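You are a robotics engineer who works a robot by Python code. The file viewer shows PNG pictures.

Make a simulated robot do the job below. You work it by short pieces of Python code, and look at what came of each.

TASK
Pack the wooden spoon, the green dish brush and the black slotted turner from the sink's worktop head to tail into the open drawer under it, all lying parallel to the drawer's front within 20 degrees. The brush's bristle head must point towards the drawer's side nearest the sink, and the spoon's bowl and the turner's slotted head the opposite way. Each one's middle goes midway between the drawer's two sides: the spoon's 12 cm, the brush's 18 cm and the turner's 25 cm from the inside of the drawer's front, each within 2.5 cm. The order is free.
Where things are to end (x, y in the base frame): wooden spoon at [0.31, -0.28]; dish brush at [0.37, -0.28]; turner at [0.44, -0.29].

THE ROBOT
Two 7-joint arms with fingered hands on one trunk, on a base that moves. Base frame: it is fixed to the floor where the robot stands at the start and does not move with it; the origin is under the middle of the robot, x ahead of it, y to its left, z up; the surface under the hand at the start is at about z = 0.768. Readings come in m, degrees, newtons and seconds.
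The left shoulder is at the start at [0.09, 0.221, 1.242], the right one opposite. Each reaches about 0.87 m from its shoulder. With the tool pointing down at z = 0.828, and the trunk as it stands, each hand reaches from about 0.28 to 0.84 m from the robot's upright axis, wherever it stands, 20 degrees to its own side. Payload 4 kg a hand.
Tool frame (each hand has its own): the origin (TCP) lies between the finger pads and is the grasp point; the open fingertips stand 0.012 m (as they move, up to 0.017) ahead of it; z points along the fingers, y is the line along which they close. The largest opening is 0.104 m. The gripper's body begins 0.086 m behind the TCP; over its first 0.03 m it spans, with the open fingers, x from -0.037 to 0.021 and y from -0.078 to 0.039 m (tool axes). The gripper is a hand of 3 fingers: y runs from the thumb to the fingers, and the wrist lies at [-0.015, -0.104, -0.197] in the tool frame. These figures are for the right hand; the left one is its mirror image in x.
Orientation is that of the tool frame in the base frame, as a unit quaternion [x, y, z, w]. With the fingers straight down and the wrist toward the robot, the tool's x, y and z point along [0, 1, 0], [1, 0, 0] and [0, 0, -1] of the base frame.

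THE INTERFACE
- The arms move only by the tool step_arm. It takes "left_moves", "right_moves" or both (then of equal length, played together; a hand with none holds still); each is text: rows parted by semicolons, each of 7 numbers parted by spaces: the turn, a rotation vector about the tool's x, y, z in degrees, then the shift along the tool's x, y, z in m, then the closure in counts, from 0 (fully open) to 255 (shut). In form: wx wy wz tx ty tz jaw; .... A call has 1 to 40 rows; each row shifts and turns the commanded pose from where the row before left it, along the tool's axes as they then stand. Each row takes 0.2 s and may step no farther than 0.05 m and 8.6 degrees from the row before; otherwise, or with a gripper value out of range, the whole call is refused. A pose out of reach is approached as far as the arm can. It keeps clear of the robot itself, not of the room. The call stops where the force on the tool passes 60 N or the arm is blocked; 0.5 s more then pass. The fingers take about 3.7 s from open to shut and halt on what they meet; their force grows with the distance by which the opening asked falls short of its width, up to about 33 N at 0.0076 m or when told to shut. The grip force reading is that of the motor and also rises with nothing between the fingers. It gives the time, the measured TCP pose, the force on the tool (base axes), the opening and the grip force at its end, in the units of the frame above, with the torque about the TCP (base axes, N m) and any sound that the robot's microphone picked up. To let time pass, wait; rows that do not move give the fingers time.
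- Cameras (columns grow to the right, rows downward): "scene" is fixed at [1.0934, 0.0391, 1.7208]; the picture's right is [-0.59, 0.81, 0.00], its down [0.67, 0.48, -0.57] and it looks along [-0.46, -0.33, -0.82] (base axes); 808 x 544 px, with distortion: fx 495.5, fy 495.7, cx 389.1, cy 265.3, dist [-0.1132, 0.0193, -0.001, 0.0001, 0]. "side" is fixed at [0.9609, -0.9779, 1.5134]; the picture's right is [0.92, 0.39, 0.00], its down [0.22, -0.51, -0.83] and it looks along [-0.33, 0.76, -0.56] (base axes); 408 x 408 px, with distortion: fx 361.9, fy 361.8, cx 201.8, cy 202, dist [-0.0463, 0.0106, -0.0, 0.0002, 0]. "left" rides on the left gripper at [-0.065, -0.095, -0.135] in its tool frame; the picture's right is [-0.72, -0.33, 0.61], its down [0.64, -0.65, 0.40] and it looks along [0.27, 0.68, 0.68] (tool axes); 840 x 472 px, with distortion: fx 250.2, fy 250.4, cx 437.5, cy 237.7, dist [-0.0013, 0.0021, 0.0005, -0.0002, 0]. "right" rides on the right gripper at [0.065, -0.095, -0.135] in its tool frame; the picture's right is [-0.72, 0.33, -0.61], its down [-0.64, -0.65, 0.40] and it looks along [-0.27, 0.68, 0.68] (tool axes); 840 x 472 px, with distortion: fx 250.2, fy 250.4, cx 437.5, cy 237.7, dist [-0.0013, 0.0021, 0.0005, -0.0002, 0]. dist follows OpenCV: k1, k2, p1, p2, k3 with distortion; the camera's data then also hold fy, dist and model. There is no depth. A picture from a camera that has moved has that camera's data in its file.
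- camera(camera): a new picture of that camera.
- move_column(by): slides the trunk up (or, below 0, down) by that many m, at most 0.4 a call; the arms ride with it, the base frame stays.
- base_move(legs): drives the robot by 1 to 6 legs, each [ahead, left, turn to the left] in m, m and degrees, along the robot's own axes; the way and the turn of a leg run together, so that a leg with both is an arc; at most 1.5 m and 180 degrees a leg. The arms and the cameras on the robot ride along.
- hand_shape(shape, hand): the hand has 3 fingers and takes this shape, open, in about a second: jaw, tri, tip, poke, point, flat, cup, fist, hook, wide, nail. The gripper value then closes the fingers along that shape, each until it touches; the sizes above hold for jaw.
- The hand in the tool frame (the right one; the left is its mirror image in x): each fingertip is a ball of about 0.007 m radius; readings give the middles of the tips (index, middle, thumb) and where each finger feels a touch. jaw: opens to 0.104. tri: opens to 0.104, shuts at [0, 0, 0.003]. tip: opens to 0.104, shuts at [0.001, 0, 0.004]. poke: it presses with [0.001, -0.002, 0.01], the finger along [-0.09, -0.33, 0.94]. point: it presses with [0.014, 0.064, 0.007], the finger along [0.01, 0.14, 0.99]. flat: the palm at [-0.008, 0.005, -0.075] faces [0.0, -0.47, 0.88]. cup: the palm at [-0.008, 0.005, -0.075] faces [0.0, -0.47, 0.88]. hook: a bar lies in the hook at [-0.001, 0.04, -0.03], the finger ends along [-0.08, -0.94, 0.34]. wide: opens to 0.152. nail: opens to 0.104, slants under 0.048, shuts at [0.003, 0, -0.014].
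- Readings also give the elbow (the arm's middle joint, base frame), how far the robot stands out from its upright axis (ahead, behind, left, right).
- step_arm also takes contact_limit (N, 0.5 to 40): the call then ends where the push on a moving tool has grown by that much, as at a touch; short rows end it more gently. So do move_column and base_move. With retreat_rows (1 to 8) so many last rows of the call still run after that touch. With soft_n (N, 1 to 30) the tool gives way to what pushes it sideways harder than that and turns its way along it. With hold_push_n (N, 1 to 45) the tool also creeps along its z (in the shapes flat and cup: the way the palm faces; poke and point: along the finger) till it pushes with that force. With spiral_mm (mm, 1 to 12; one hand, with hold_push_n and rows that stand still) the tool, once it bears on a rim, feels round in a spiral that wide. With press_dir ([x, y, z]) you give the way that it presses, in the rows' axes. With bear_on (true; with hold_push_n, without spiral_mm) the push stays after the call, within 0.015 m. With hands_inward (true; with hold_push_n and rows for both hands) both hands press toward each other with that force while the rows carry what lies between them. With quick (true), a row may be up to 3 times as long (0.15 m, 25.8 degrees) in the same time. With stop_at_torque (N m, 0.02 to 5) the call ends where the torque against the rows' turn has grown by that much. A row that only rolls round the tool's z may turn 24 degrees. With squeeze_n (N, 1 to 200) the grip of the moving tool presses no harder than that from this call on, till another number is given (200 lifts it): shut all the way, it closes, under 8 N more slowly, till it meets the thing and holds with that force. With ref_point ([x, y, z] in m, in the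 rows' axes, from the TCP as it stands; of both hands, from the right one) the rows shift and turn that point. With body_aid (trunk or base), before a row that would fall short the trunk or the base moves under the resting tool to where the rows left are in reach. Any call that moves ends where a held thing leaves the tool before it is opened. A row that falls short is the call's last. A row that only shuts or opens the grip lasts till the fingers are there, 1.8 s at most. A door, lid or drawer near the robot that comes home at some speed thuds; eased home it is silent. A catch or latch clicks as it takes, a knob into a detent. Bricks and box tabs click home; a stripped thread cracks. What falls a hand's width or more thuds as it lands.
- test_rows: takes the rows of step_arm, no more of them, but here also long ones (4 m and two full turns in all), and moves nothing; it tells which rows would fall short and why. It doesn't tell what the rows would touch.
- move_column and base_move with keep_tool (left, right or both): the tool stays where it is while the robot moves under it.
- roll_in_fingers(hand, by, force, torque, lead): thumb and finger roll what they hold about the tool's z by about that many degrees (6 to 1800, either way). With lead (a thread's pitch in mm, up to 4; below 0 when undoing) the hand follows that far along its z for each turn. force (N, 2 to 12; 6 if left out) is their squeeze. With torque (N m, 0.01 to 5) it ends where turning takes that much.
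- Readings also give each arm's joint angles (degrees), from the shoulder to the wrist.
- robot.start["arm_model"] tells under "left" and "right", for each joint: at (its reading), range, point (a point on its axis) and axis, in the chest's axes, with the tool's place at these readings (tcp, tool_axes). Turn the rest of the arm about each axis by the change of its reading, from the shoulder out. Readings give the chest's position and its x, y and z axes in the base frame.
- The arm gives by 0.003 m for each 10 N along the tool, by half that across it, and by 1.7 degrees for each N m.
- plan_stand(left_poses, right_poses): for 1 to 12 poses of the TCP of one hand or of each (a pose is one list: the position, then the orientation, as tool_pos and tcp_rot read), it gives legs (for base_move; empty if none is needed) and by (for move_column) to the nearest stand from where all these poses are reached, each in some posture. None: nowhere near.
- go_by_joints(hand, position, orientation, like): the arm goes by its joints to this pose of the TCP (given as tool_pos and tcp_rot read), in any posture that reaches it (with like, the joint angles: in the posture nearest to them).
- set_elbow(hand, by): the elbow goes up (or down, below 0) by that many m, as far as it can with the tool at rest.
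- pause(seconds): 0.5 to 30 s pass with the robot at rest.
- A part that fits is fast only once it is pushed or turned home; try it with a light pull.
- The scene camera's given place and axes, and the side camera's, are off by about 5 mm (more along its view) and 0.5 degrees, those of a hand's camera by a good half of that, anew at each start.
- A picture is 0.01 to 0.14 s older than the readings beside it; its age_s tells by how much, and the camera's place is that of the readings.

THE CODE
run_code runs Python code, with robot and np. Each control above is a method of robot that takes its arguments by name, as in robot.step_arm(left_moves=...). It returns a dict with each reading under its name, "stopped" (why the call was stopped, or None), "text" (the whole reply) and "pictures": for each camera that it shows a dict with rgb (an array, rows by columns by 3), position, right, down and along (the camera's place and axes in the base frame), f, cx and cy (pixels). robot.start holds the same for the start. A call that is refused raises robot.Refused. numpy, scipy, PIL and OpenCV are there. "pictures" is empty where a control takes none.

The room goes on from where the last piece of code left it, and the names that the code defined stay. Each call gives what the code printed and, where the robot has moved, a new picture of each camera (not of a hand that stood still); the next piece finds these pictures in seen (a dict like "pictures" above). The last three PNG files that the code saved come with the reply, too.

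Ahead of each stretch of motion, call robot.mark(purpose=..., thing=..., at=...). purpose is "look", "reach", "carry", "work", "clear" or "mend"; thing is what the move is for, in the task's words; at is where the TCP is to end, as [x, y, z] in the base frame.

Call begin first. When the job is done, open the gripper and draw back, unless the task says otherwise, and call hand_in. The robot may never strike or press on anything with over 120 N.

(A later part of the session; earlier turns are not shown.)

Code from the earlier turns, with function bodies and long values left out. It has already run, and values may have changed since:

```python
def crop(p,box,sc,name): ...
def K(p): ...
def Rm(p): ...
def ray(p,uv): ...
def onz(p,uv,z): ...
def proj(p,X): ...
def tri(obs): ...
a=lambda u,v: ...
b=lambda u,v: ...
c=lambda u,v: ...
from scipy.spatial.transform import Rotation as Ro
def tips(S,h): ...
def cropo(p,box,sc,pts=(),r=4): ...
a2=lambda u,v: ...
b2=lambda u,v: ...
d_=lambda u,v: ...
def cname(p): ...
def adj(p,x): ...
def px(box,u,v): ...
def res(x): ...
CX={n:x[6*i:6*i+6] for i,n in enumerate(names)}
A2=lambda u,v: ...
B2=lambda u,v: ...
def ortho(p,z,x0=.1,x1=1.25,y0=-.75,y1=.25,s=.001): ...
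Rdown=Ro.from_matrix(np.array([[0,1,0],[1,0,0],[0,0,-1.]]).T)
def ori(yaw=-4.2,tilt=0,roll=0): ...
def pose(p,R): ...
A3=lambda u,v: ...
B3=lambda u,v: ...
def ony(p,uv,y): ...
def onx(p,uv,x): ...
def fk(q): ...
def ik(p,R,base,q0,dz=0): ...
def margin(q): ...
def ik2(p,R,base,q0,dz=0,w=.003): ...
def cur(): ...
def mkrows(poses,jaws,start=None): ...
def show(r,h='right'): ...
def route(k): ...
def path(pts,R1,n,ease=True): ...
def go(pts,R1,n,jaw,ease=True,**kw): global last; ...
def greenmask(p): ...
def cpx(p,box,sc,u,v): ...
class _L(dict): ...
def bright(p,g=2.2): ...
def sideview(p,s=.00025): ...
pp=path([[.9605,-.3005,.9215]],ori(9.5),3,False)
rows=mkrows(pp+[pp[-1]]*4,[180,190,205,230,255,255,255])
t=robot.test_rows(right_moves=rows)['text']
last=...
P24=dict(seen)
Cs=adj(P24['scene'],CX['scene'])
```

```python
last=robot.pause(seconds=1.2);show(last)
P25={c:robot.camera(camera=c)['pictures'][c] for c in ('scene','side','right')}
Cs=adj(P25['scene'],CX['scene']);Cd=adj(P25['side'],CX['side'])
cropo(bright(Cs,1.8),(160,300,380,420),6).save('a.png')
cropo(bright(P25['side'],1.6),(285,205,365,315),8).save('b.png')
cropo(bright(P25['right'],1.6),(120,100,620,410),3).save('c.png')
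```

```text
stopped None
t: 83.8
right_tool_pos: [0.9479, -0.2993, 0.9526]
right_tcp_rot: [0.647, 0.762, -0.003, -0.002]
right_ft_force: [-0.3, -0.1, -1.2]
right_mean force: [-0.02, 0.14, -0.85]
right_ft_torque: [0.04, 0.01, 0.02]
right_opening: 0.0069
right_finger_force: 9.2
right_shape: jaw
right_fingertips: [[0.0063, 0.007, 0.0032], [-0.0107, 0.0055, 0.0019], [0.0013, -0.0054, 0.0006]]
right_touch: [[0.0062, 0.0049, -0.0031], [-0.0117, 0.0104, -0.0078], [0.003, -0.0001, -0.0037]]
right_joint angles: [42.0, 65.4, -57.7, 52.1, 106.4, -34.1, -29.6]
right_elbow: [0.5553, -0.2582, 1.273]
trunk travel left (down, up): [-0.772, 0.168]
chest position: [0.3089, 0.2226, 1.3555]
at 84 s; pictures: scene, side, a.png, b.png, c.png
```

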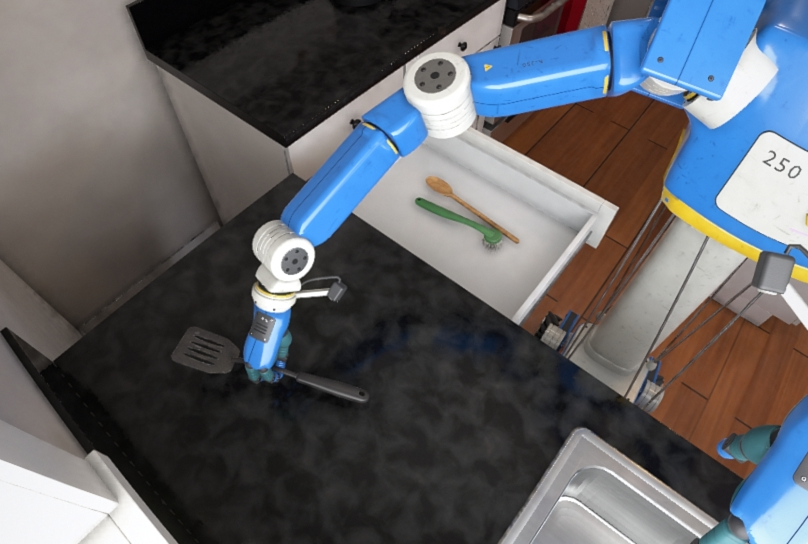

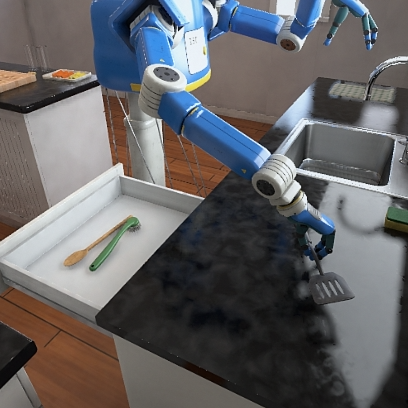

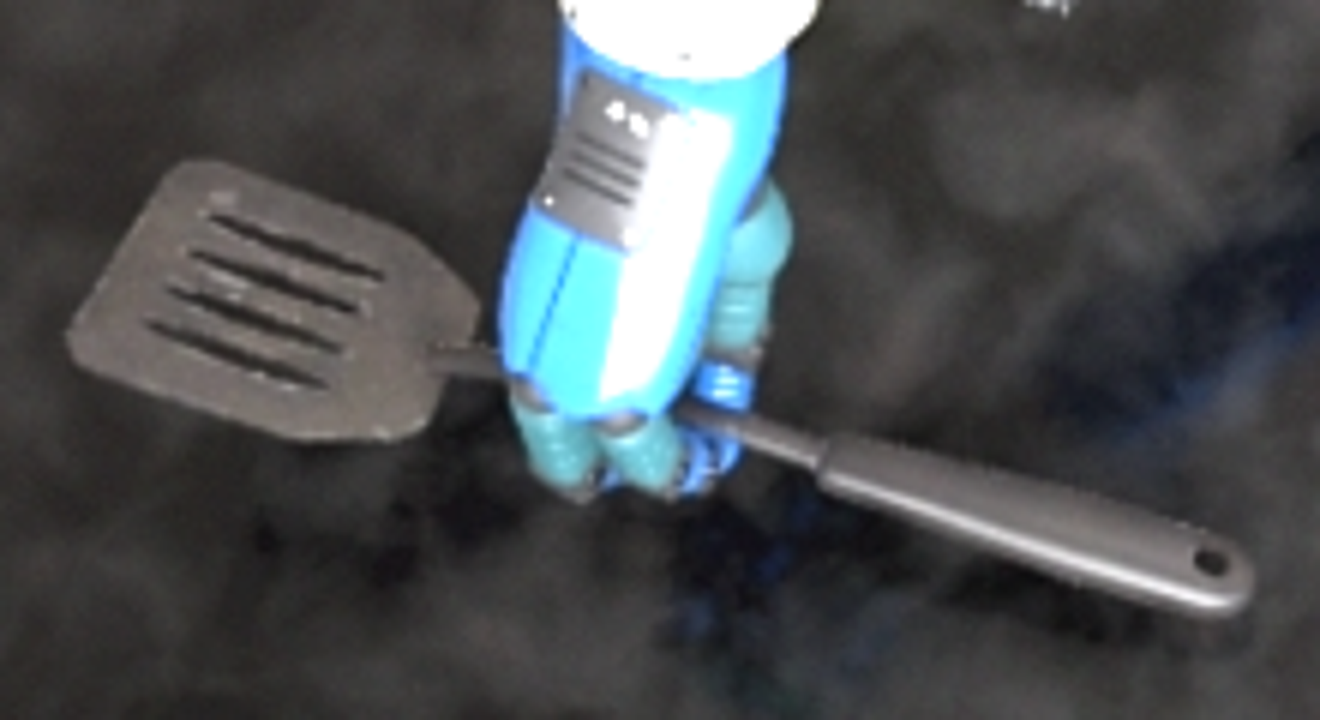

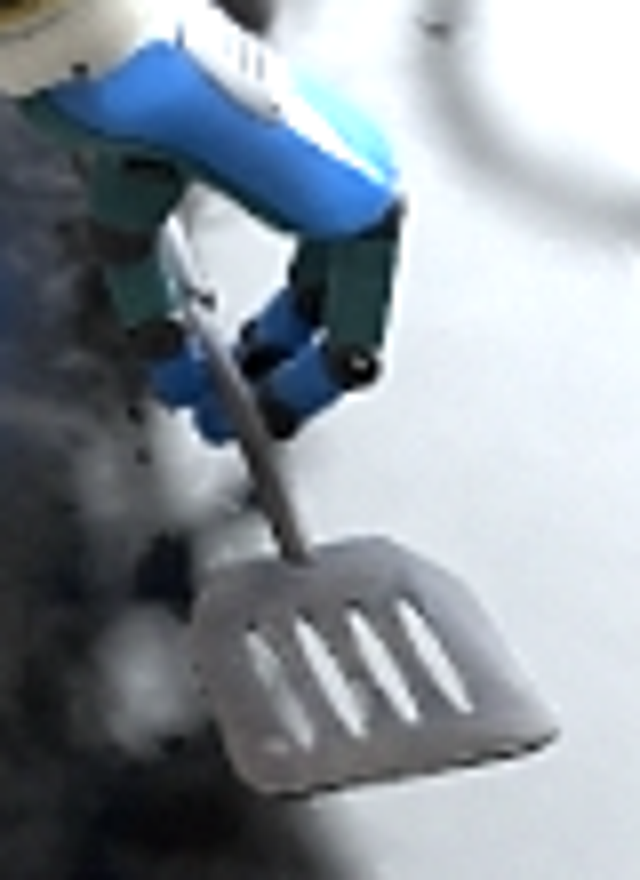

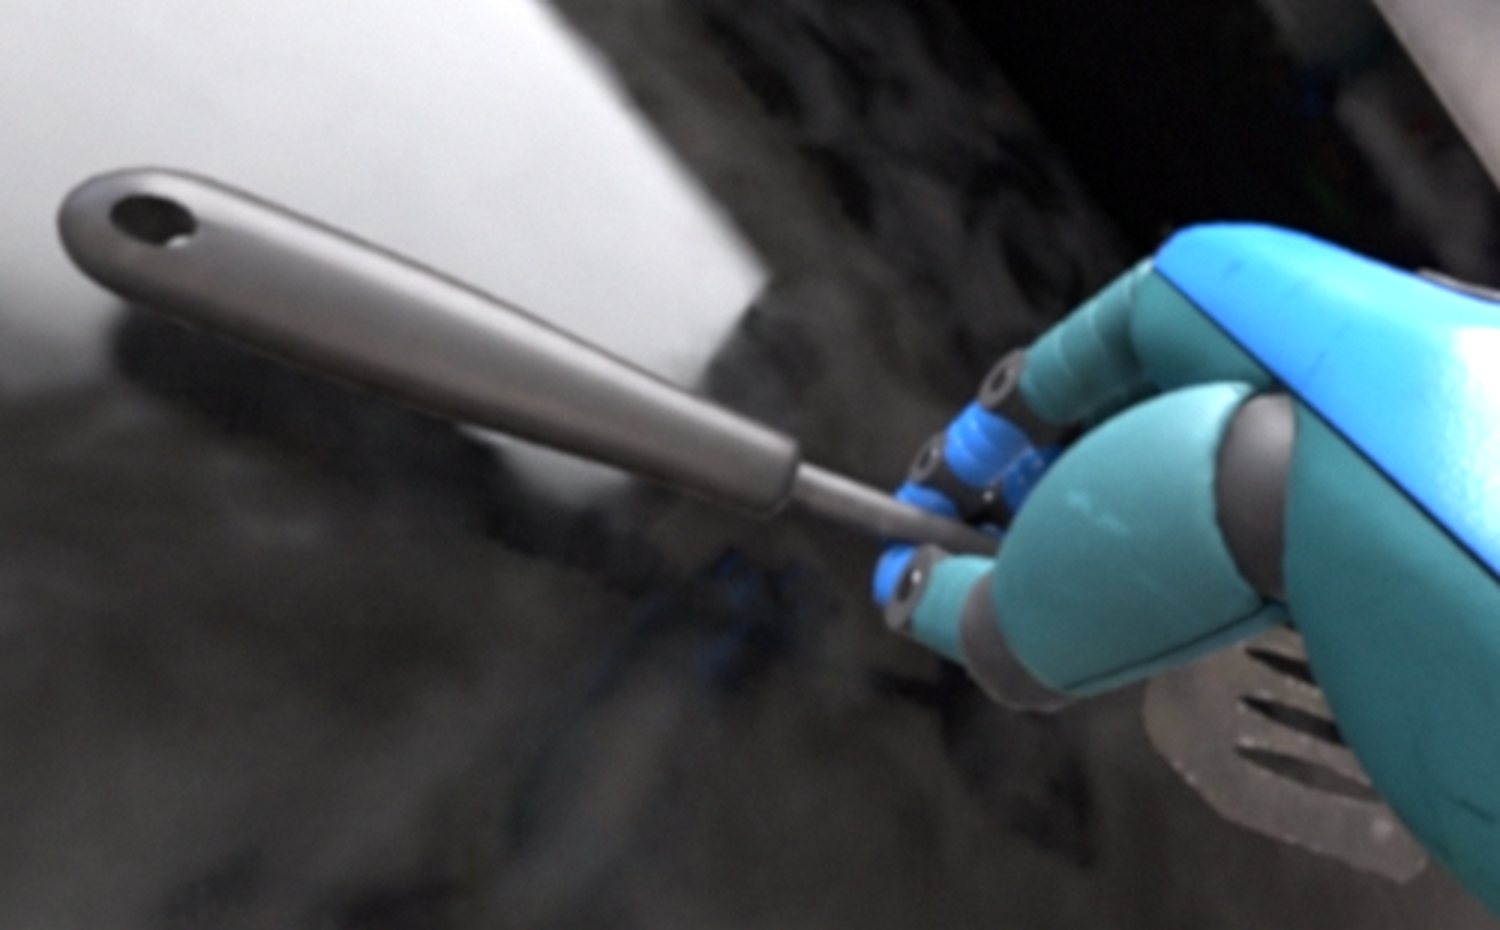

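```python
hole,e=tri([cpx(Cs,(160,300),6,1210,561),cpx(P25['right'],(120,100),3,153,220)]);print(hole,e)
neck,e=tri([cpx(Cs,(160,300),6,432,360),cpx(Cd,(285,205),8,295,560)]);print(neck,e)
tip,e=tri([cpx(Cs,(160,300),6,120,252),cpx(Cd,(285,205),8,405,770)]);print(tip,e)
d=hole-tip;u=d/np.linalg.norm(d);yaw_t=-np.degrees(np.arctan2(d[0],d[1]));print(yaw_t,np.degrees(np.arcsin(u[2])),np.linalg.norm(d))
mid=(hole+u*.013+tip)/2;off=mid-cur()[0];print(mid,off)
hy=(cur()[1]*Rdown.inv()).as_euler('zyx',degrees=True)[0];ty=hy+(-4.2-yaw_t);print(hy,ty)
off2=Ro.from_euler('z',ty-hy,degrees=True).apply(off);tgt=np.array([.443,-.289,0])-off2;print(tgt)
cp_=[[.88,-.298,.972],[.64,-.291,.975],[.53,-.288,.955],[.465,-.286,.89],[tgt[0],tgt[1],.822]]
print(robot.test_rows(right_moves=mkrows(path(cp_,ori(ty),34)+[([tgt[0],tgt[1],.775],ori(ty))],255))['text'])
```

```text
[ 0.8922 -0.1643  0.9408] [2.5, 2.5]
[ 0.9826 -0.37    0.9607] [1.0, 1.0]
[ 1.0163 -0.4536  0.9813] [1.3, 1.3]
23.227520404328807 -7.323306652747991 0.31733362338878907
[ 0.9517 -0.303   0.9602] [ 0.0038 -0.0037  0.0076]
9.332462443941175 -18.09505796038763
[ 0.4413 -0.2839 -0.0076]
every row is in reach
right fingertips at the last pose, as now bent (base frame): [[0.451, -0.278, 0.769], [0.444, -0.294, 0.77], [0.438, -0.279, 0.772]]
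at 84 s; pictures: scene, side
```

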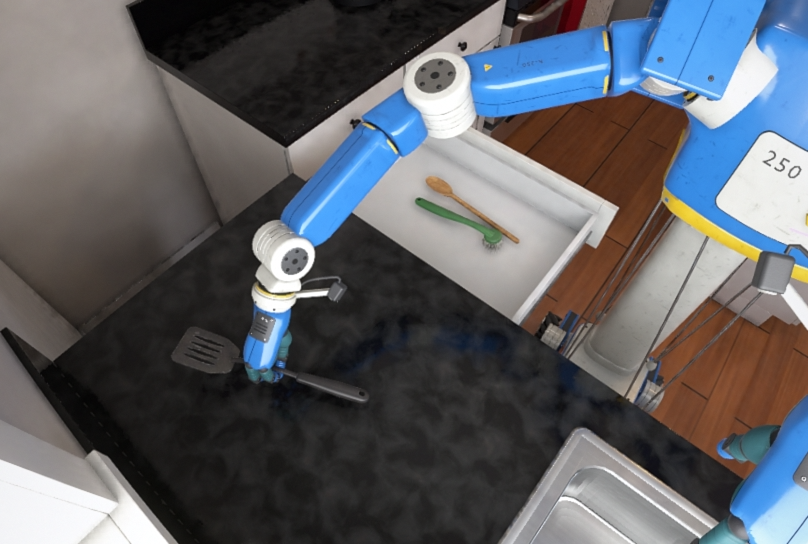

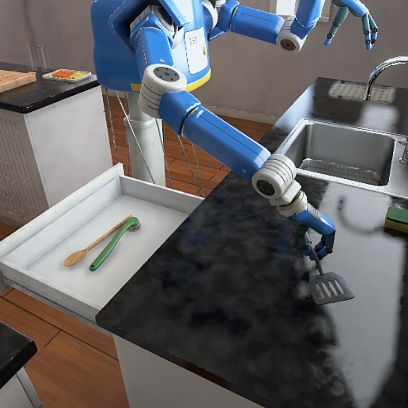

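```python
robot.mark(purpose='carry',thing='black slotted turner',at=[.443,-.284,.78])
cp_=[[.88,-.298,.972],[.64,-.291,.975],[.53,-.288,.955],[.467,-.286,.89],[.443,-.284,.822]]
t=robot.test_rows(right_moves=mkrows(path(cp_,ori(-16.5),36)+[([.443,-.284,.775],ori(-16.5))],255))['text'];print(t)
if t.startswith('every'):
    go(cp_,ori(-16.5),36,255);show(last)
```

```text
every row is in reach
right fingertips at the last pose, as now bent (base frame): [[0.452, -0.278, 0.769], [0.446, -0.293, 0.77], [0.439, -0.279, 0.772]]
stopped None
t: 91.9
right_tool_pos: [0.4437, -0.282, 0.8181]
right_tcp_rot: [0.801, 0.598, 0.001, 0.001]
right_ft_force: [-0.8, 0.1, -1.1]
right_ft_torque: [-0.01, -0.02, -0.02]
right_opening: 0.0004
right_finger_force: 9.6
right_shape: jaw
right_fingertips: [[0.006, 0.0064, 0.003], [-0.0116, 0.0031, 0.0023], [0.0, -0.0044, 0.0014]]
right_touch: [[0.0058, 0.005, -0.0013], [-0.0131, 0.0128, -0.0131], -]
right_joint angles: [-40.0, 85.4, -45.5, 105.5, -63.2, -34.8, 151.6]
right_elbow: [0.2898, -0.3104, 1.3337]
right joints allow a turn about the tool's z of: [170.0, -30.0]
trunk travel left (down, up): [-0.772, 0.168]
chest position: [0.3078, 0.2234, 1.3555]
at 92 s; pictures: scene, right, side
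```

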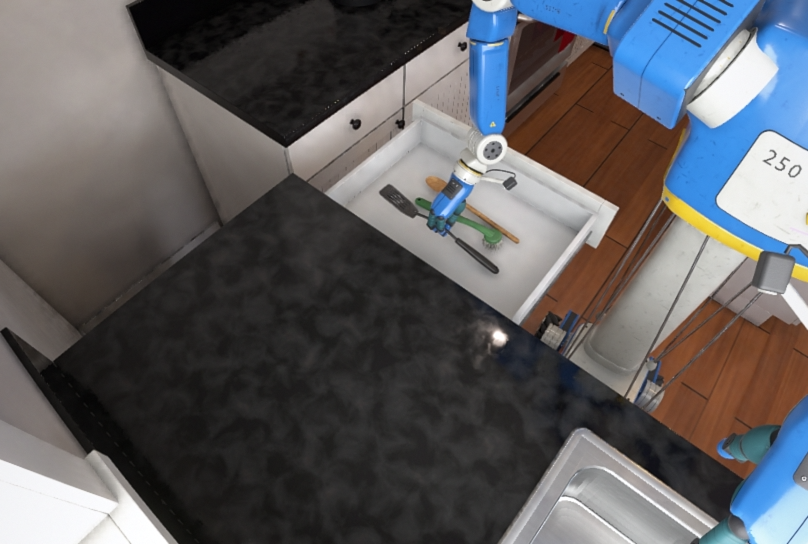

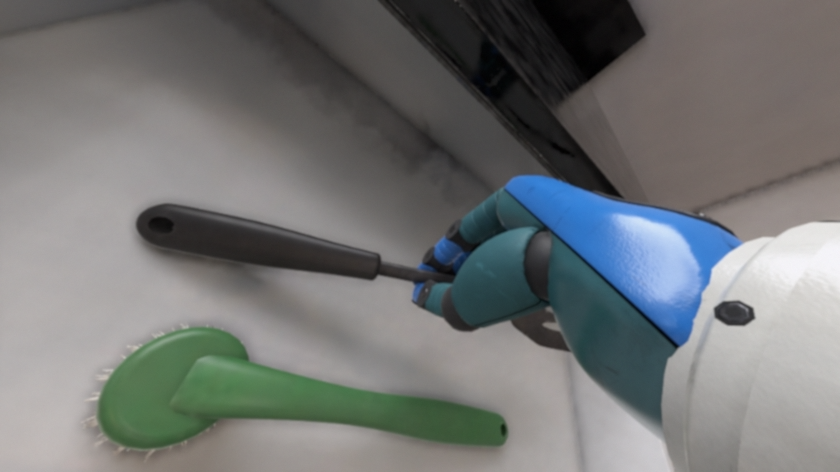

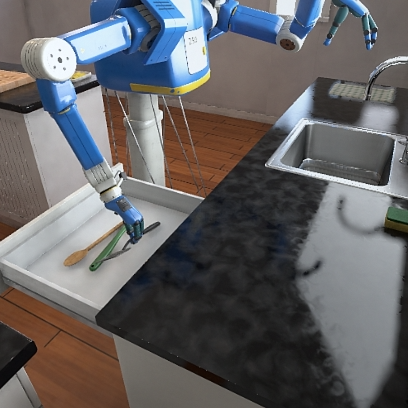

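```python
P26=dict(seen)
Cs=adj(P26['scene'],CX['scene']);Cd=adj(P26['side'],CX['side'])
cropo(bright(Cs,1.3),(370,165,530,285),8).save('a.png')
cropo(bright(Cd,1.3),(80,195,180,280),10).save('b.png')
print('end',tri([(Cs,(497.5,272)),(Cd,(159.5,223)),(P26['right'],(139,223))]))
print('start',tri([(Cs,(456.5,239.5)),(P26['right'],(380,267))]))
```

```text
end (array([ 0.4403, -0.1296,  0.772 ]), [4.2, 4.6, 3.8])
start (array([ 0.445 , -0.246 ,  0.8149]), [0.7, 0.7])
at 92 s; pictures: a.png, b.png
```

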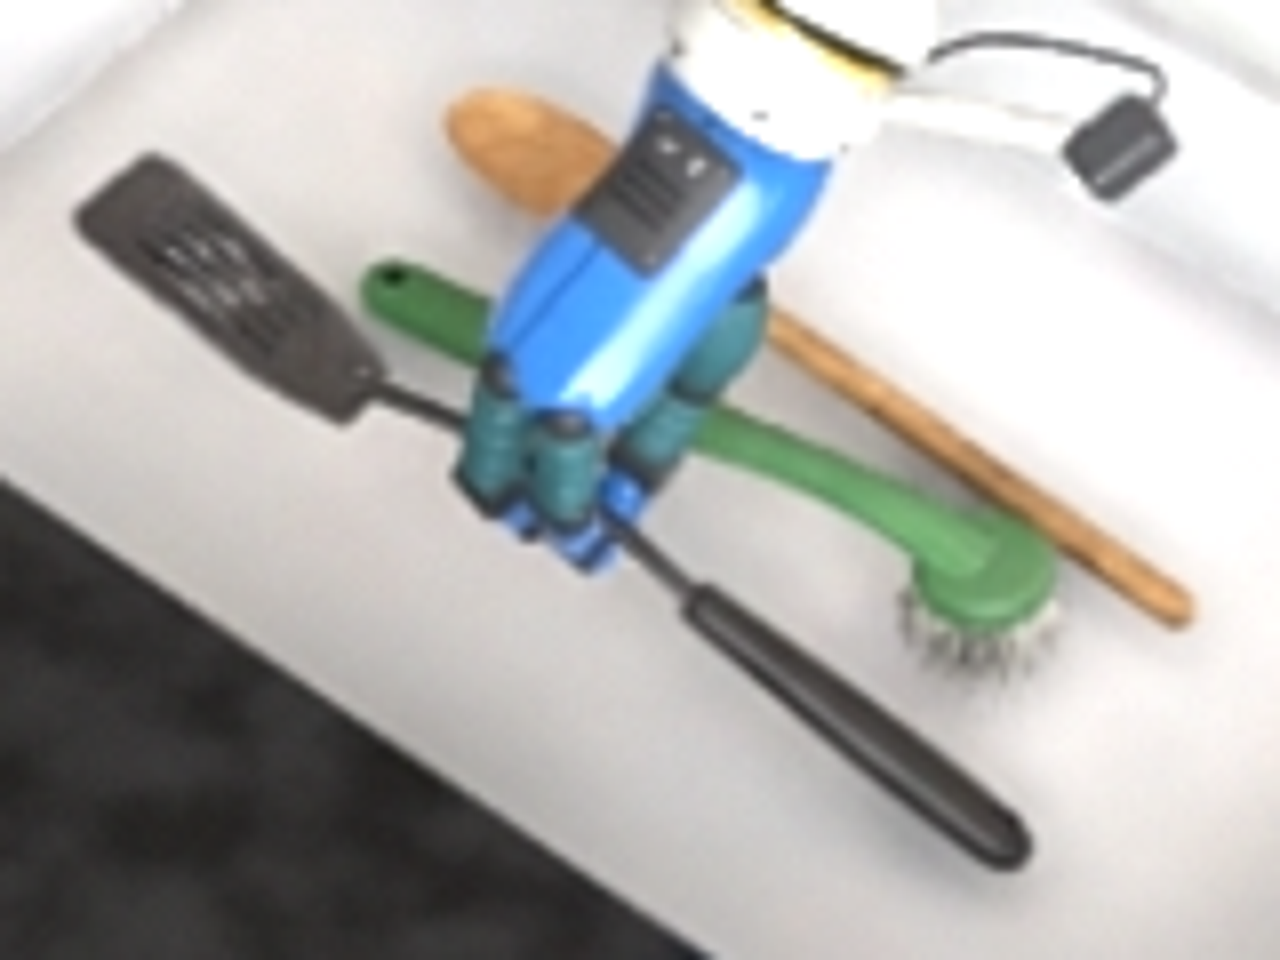

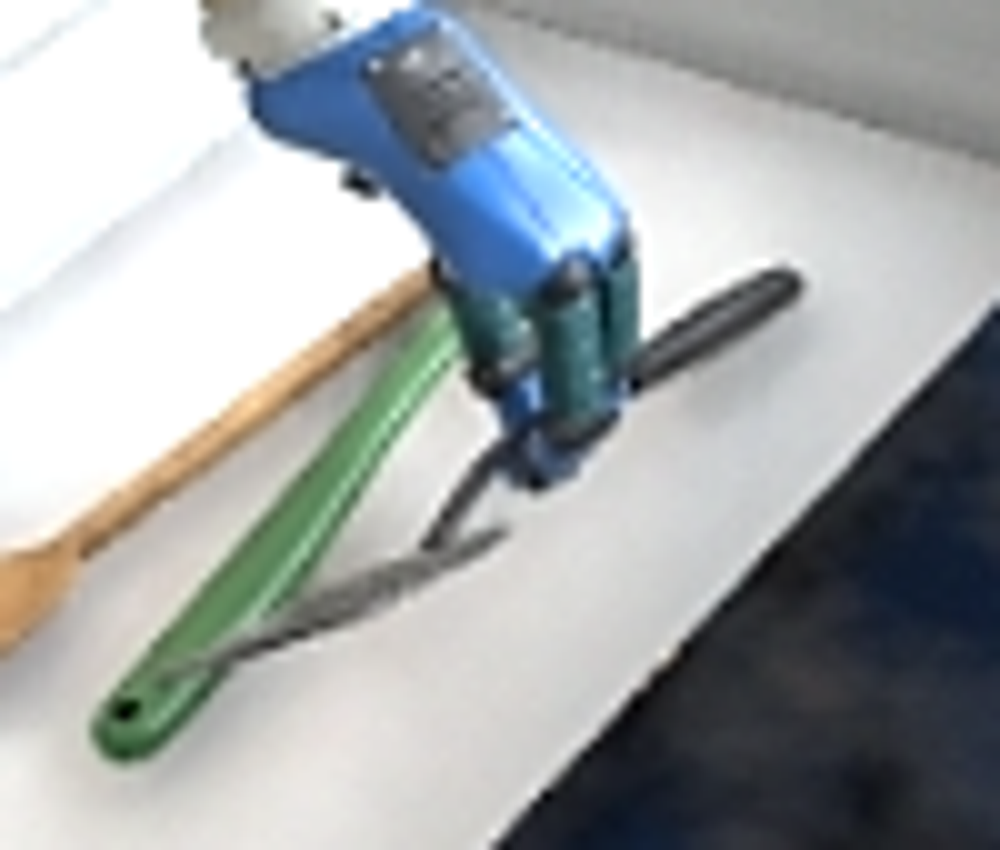

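```python
neck,e=tri([cpx(Cs,(370,165),8,368,392),cpx(Cd,(80,195),10,428,545)]);print(neck,e)
tip,e=tri([cpx(Cs,(370,165),8,112,185),cpx(Cd,(80,195),10,225,655)]);print(tip,e)
if .44<neck[0]<.475:
    go([[.4405,-.2835,.7815]],ori(-20),9,255,ease=False,contact_limit=3);show(last);print(tips(last,'right'))
```

```text
[ 0.4546 -0.3557  0.8399] [0.1, 0.1]
[ 0.4573 -0.4452  0.8743] [0.9, 0.9]
stopped None
t: 94.2
right_tool_pos: [0.4415, -0.2816, 0.7819]
right_tcp_rot: [0.82, 0.573, 0.0, 0.001]
right_ft_force: [-0.2, -0.6, -0.7]
right_ft_torque: [-0.01, -0.02, 0.01]
right_opening: 0.0005
right_finger_force: 8.8
right_shape: jaw
right_fingertips: [[0.006, 0.006, 0.0029], [-0.0116, 0.0031, 0.0023], [0.0, -0.0044, 0.0014]]
right_joint angles: [-36.8, 77.6, -46.4, 98.9, -61.7, -33.3, 149.2]
right_elbow: [0.2713, -0.2992, 1.2921]
right joints allow a turn about the tool's z of: [190.0, -30.0]
trunk travel left (down, up): [-0.772, 0.168]
chest position: [0.3076, 0.2234, 1.3555]
[[ 0.4492 -0.278   0.779 ]
 [ 0.4404 -0.2936  0.7796]
 [ 0.4374 -0.2801  0.7805]]
at 94 s; pictures: scene, right, side
```

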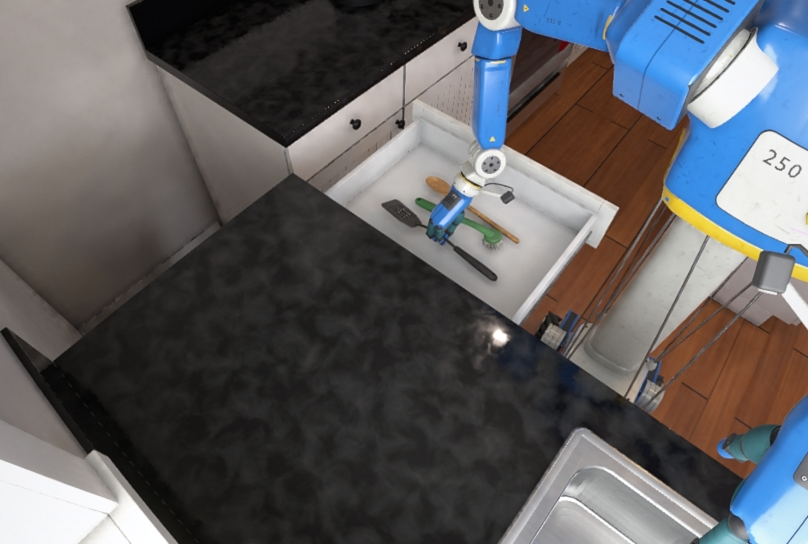

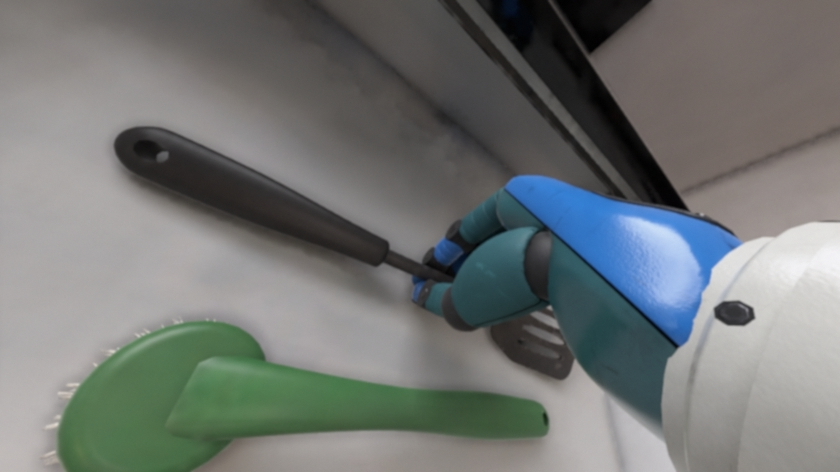

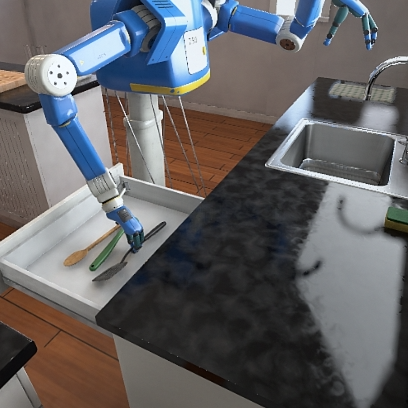

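```python
robot.mark(purpose='clear',thing='black slotted turner',at=[.44,-.30,.99])
last=robot.step_arm(right_moves='0 0 0 0 0 0 230; 0 0 0 0 0.001 0 210; 0 0 0 0 0.001 0 190; 0 0 0 0 0.001 0 165; 0 0 0 0 0 0 165');show(last);print(tips(last,'right'))
```

```text
stopped None
t: 96.1
right_tool_pos: [0.4425, -0.2838, 0.7828]
right_tcp_rot: [0.82, 0.573, 0.0, 0.001]
right_ft_force: [-0.1, -0.1, -0.2]
right_ft_torque: [0.0, -0.02, 0.02]
right_opening: 0.0366
right_finger_force: 0.0
right_shape: jaw
right_fingertips: [[0.0066, 0.0253, 0.0043], [-0.0114, 0.026, 0.0042], [-0.0007, -0.0261, 0.0014]]
right_joint angles: [-36.6, 77.9, -46.2, 98.9, -61.3, -33.0, 149.1]
right_elbow: [0.2716, -0.2995, 1.2944]
right joints allow a turn about the tool's z of: [190.0, -30.0]
trunk travel left (down, up): [-0.772, 0.168]
chest position: [0.3077, 0.2235, 1.3555]
[[ 0.4685 -0.2863  0.7785]
 [ 0.463  -0.3035  0.7787]
 [ 0.4178 -0.2755  0.7814]]
at 96 s; pictures: scene, right, side
```

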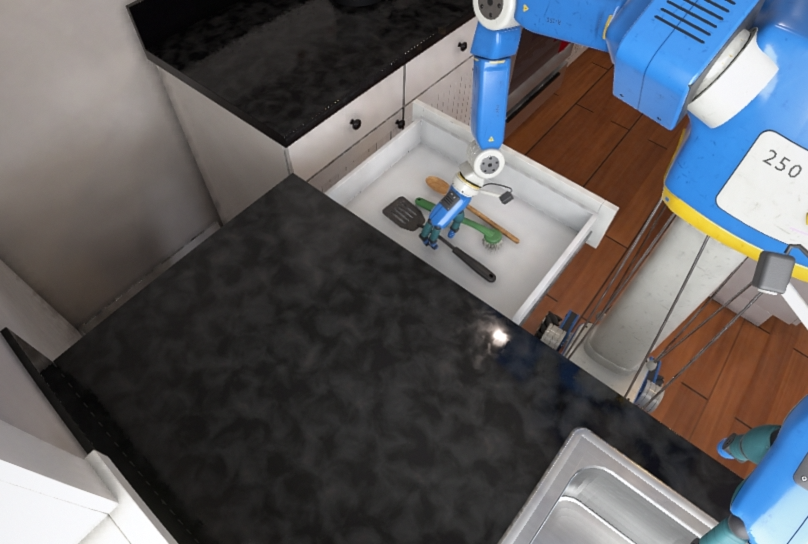

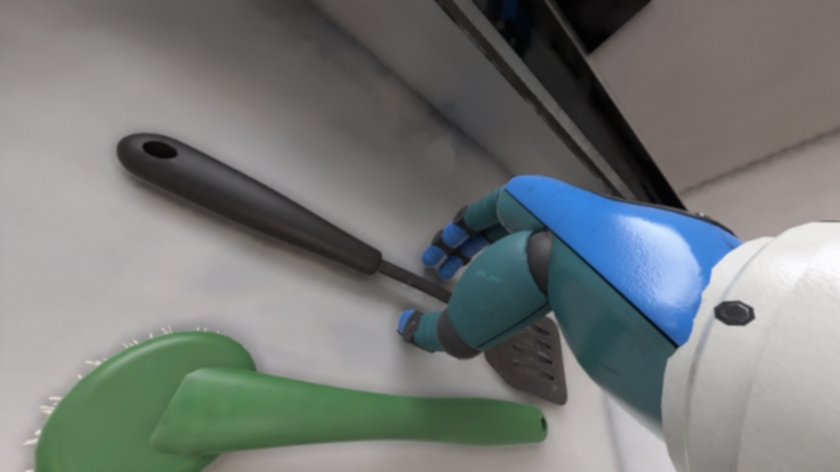

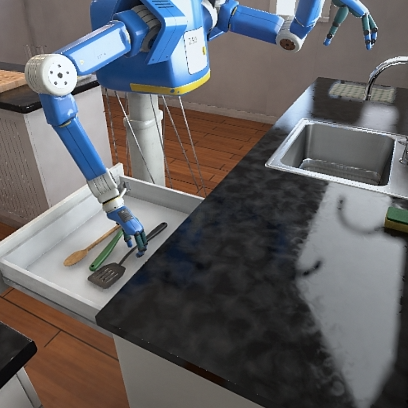

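```python
pp=path([[.4425,-.284,.84],[.44,-.30,.99]],ori(-20),14)
jw=[165 if p[0][2]<.835 else 0 for p in pp]
rows=mkrows(pp,jw)
t=robot.test_rows(right_moves=rows)['text'];print(t)
if t.startswith('every'):
    last=robot.step_arm(right_moves=rows);show(last)
```

```text
every row is in reach
right fingertips at the last pose, as now bent (base frame): [[0.466, -0.304, 0.985], [0.461, -0.32, 0.985], [0.416, -0.292, 0.987]]
stopped None
t: 99.5
right_tool_pos: [0.4408, -0.299, 0.9883]
right_tcp_rot: [0.821, 0.572, 0.0, -0.002]
right_ft_force: [-0.4, 0.5, -0.3]
right_ft_torque: [-0.01, -0.03, -0.03]
right_opening: 0.0983
right_finger_force: 0.0
right_shape: jaw
right_fingertips: [[0.0063, 0.0578, 0.0031], [-0.0109, 0.0601, 0.0042], [0.0015, -0.0587, 0.0022]]
right_joint angles: [17.0, 124.1, -112.7, 129.1, -71.6, -41.0, 172.4]
right_elbow: [0.3495, -0.2819, 1.5079]
right joints allow a turn about the tool's z of: [100.0, 0.0]
trunk travel left (down, up): [-0.772, 0.168]
chest position: [0.3088, 0.2237, 1.3568]
at 99 s; pictures: scene, right, side
```

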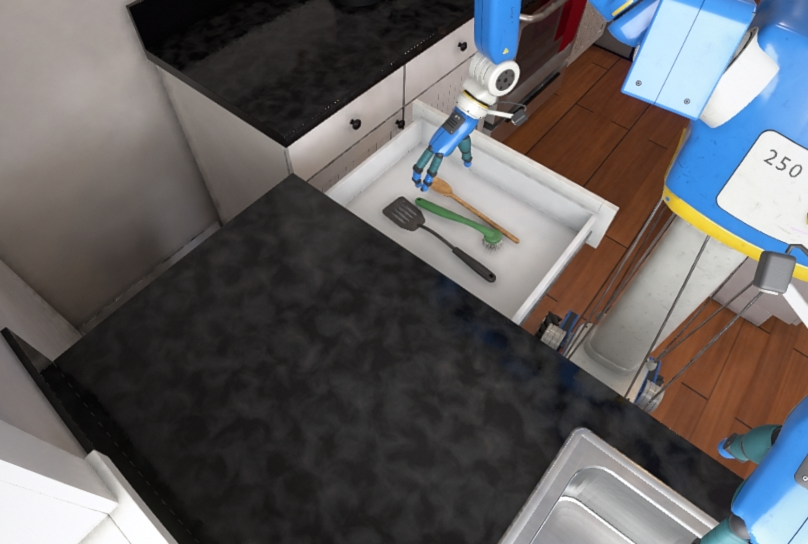

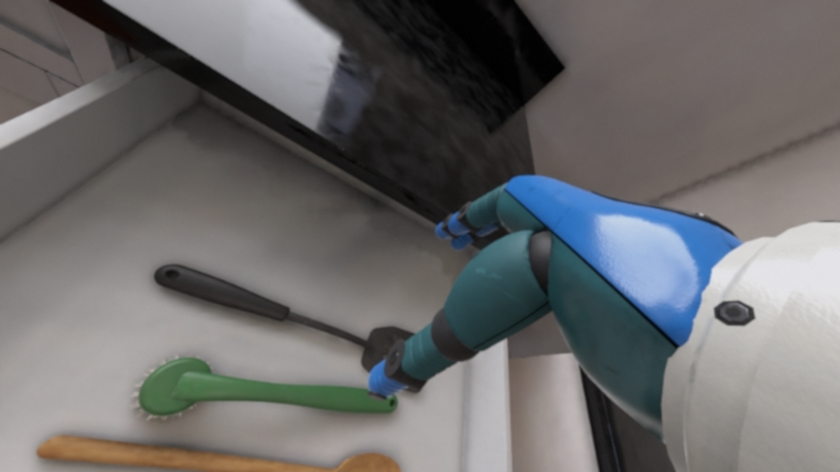

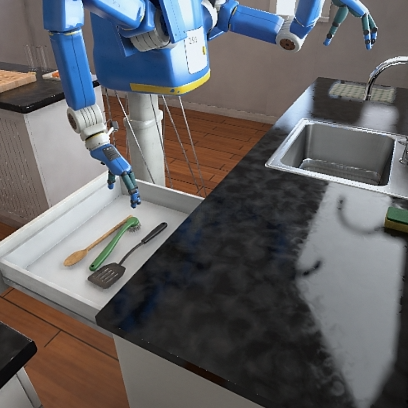

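```python
PF=dict(seen)
Cs=adj(PF['scene'],CX['scene']);Cd=adj(PF['side'],CX['side'])
ortho(Cs,.777,.12,.62,-.6,.05,.0006).save('a.png');ortho(Cd,.777,.12,.62,-.6,.05,.0006).save('b.png')
cR=onz(*A2(485,250),.768)[:2];cL=onz(*B2(607,272),.768)[:2];o=(cR+cL)/2;v=(cL-cR)/np.linalg.norm(cL-cR);n=np.array([v[1],-v[0]])
E={'spoon':(onz(Cs,(519,242),.776),onz(Cd,(66,265),.778)),'brush':(onz(Cs,(499,246),.78),onz(Cs,(415.5,199.5),.777)),'turner':(onz(Cs,(495,280),.777),onz(Cs,(391,202),.781))}
for k,(p,q) in E.items():
    m=(p+q)[:2]/2;d=(p-q)[:2]
    print(k,m,'len %.3f from front %.3f off middle %.3f angle %.1f'%(np.linalg.norm(d),(m-o)@n,(m-o)@v,np.degrees(np.arctan2(d@n,d@v))))
```

```text
spoon [ 0.3149 -0.2788] len 0.294 from front 0.119 off middle 0.004 angle 2.7
brush [ 0.3734 -0.288 ] len 0.245 from front 0.178 off middle -0.000 angle -3.4
turner [ 0.4406 -0.2902] len 0.330 from front 0.245 off middle 0.003 angle 3.5
at 99 s; pictures: a.png, b.png
```

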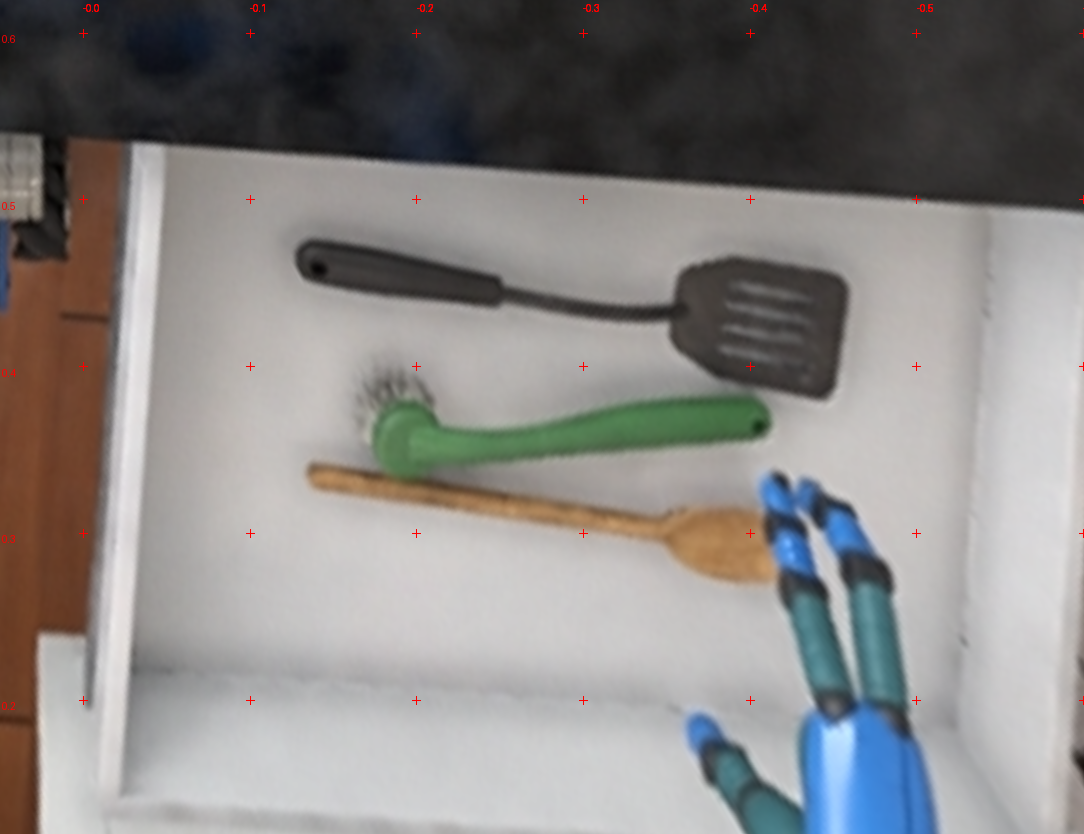

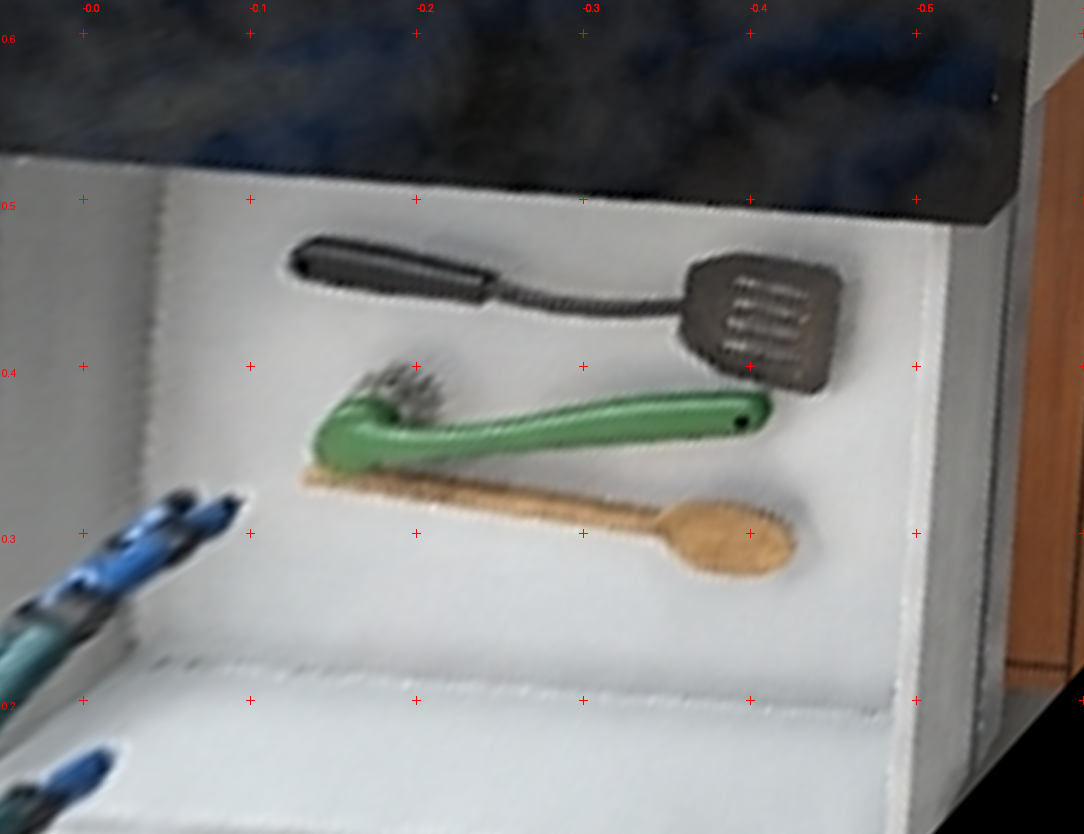

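Request:
hand_in()

```text
Handed in.
```

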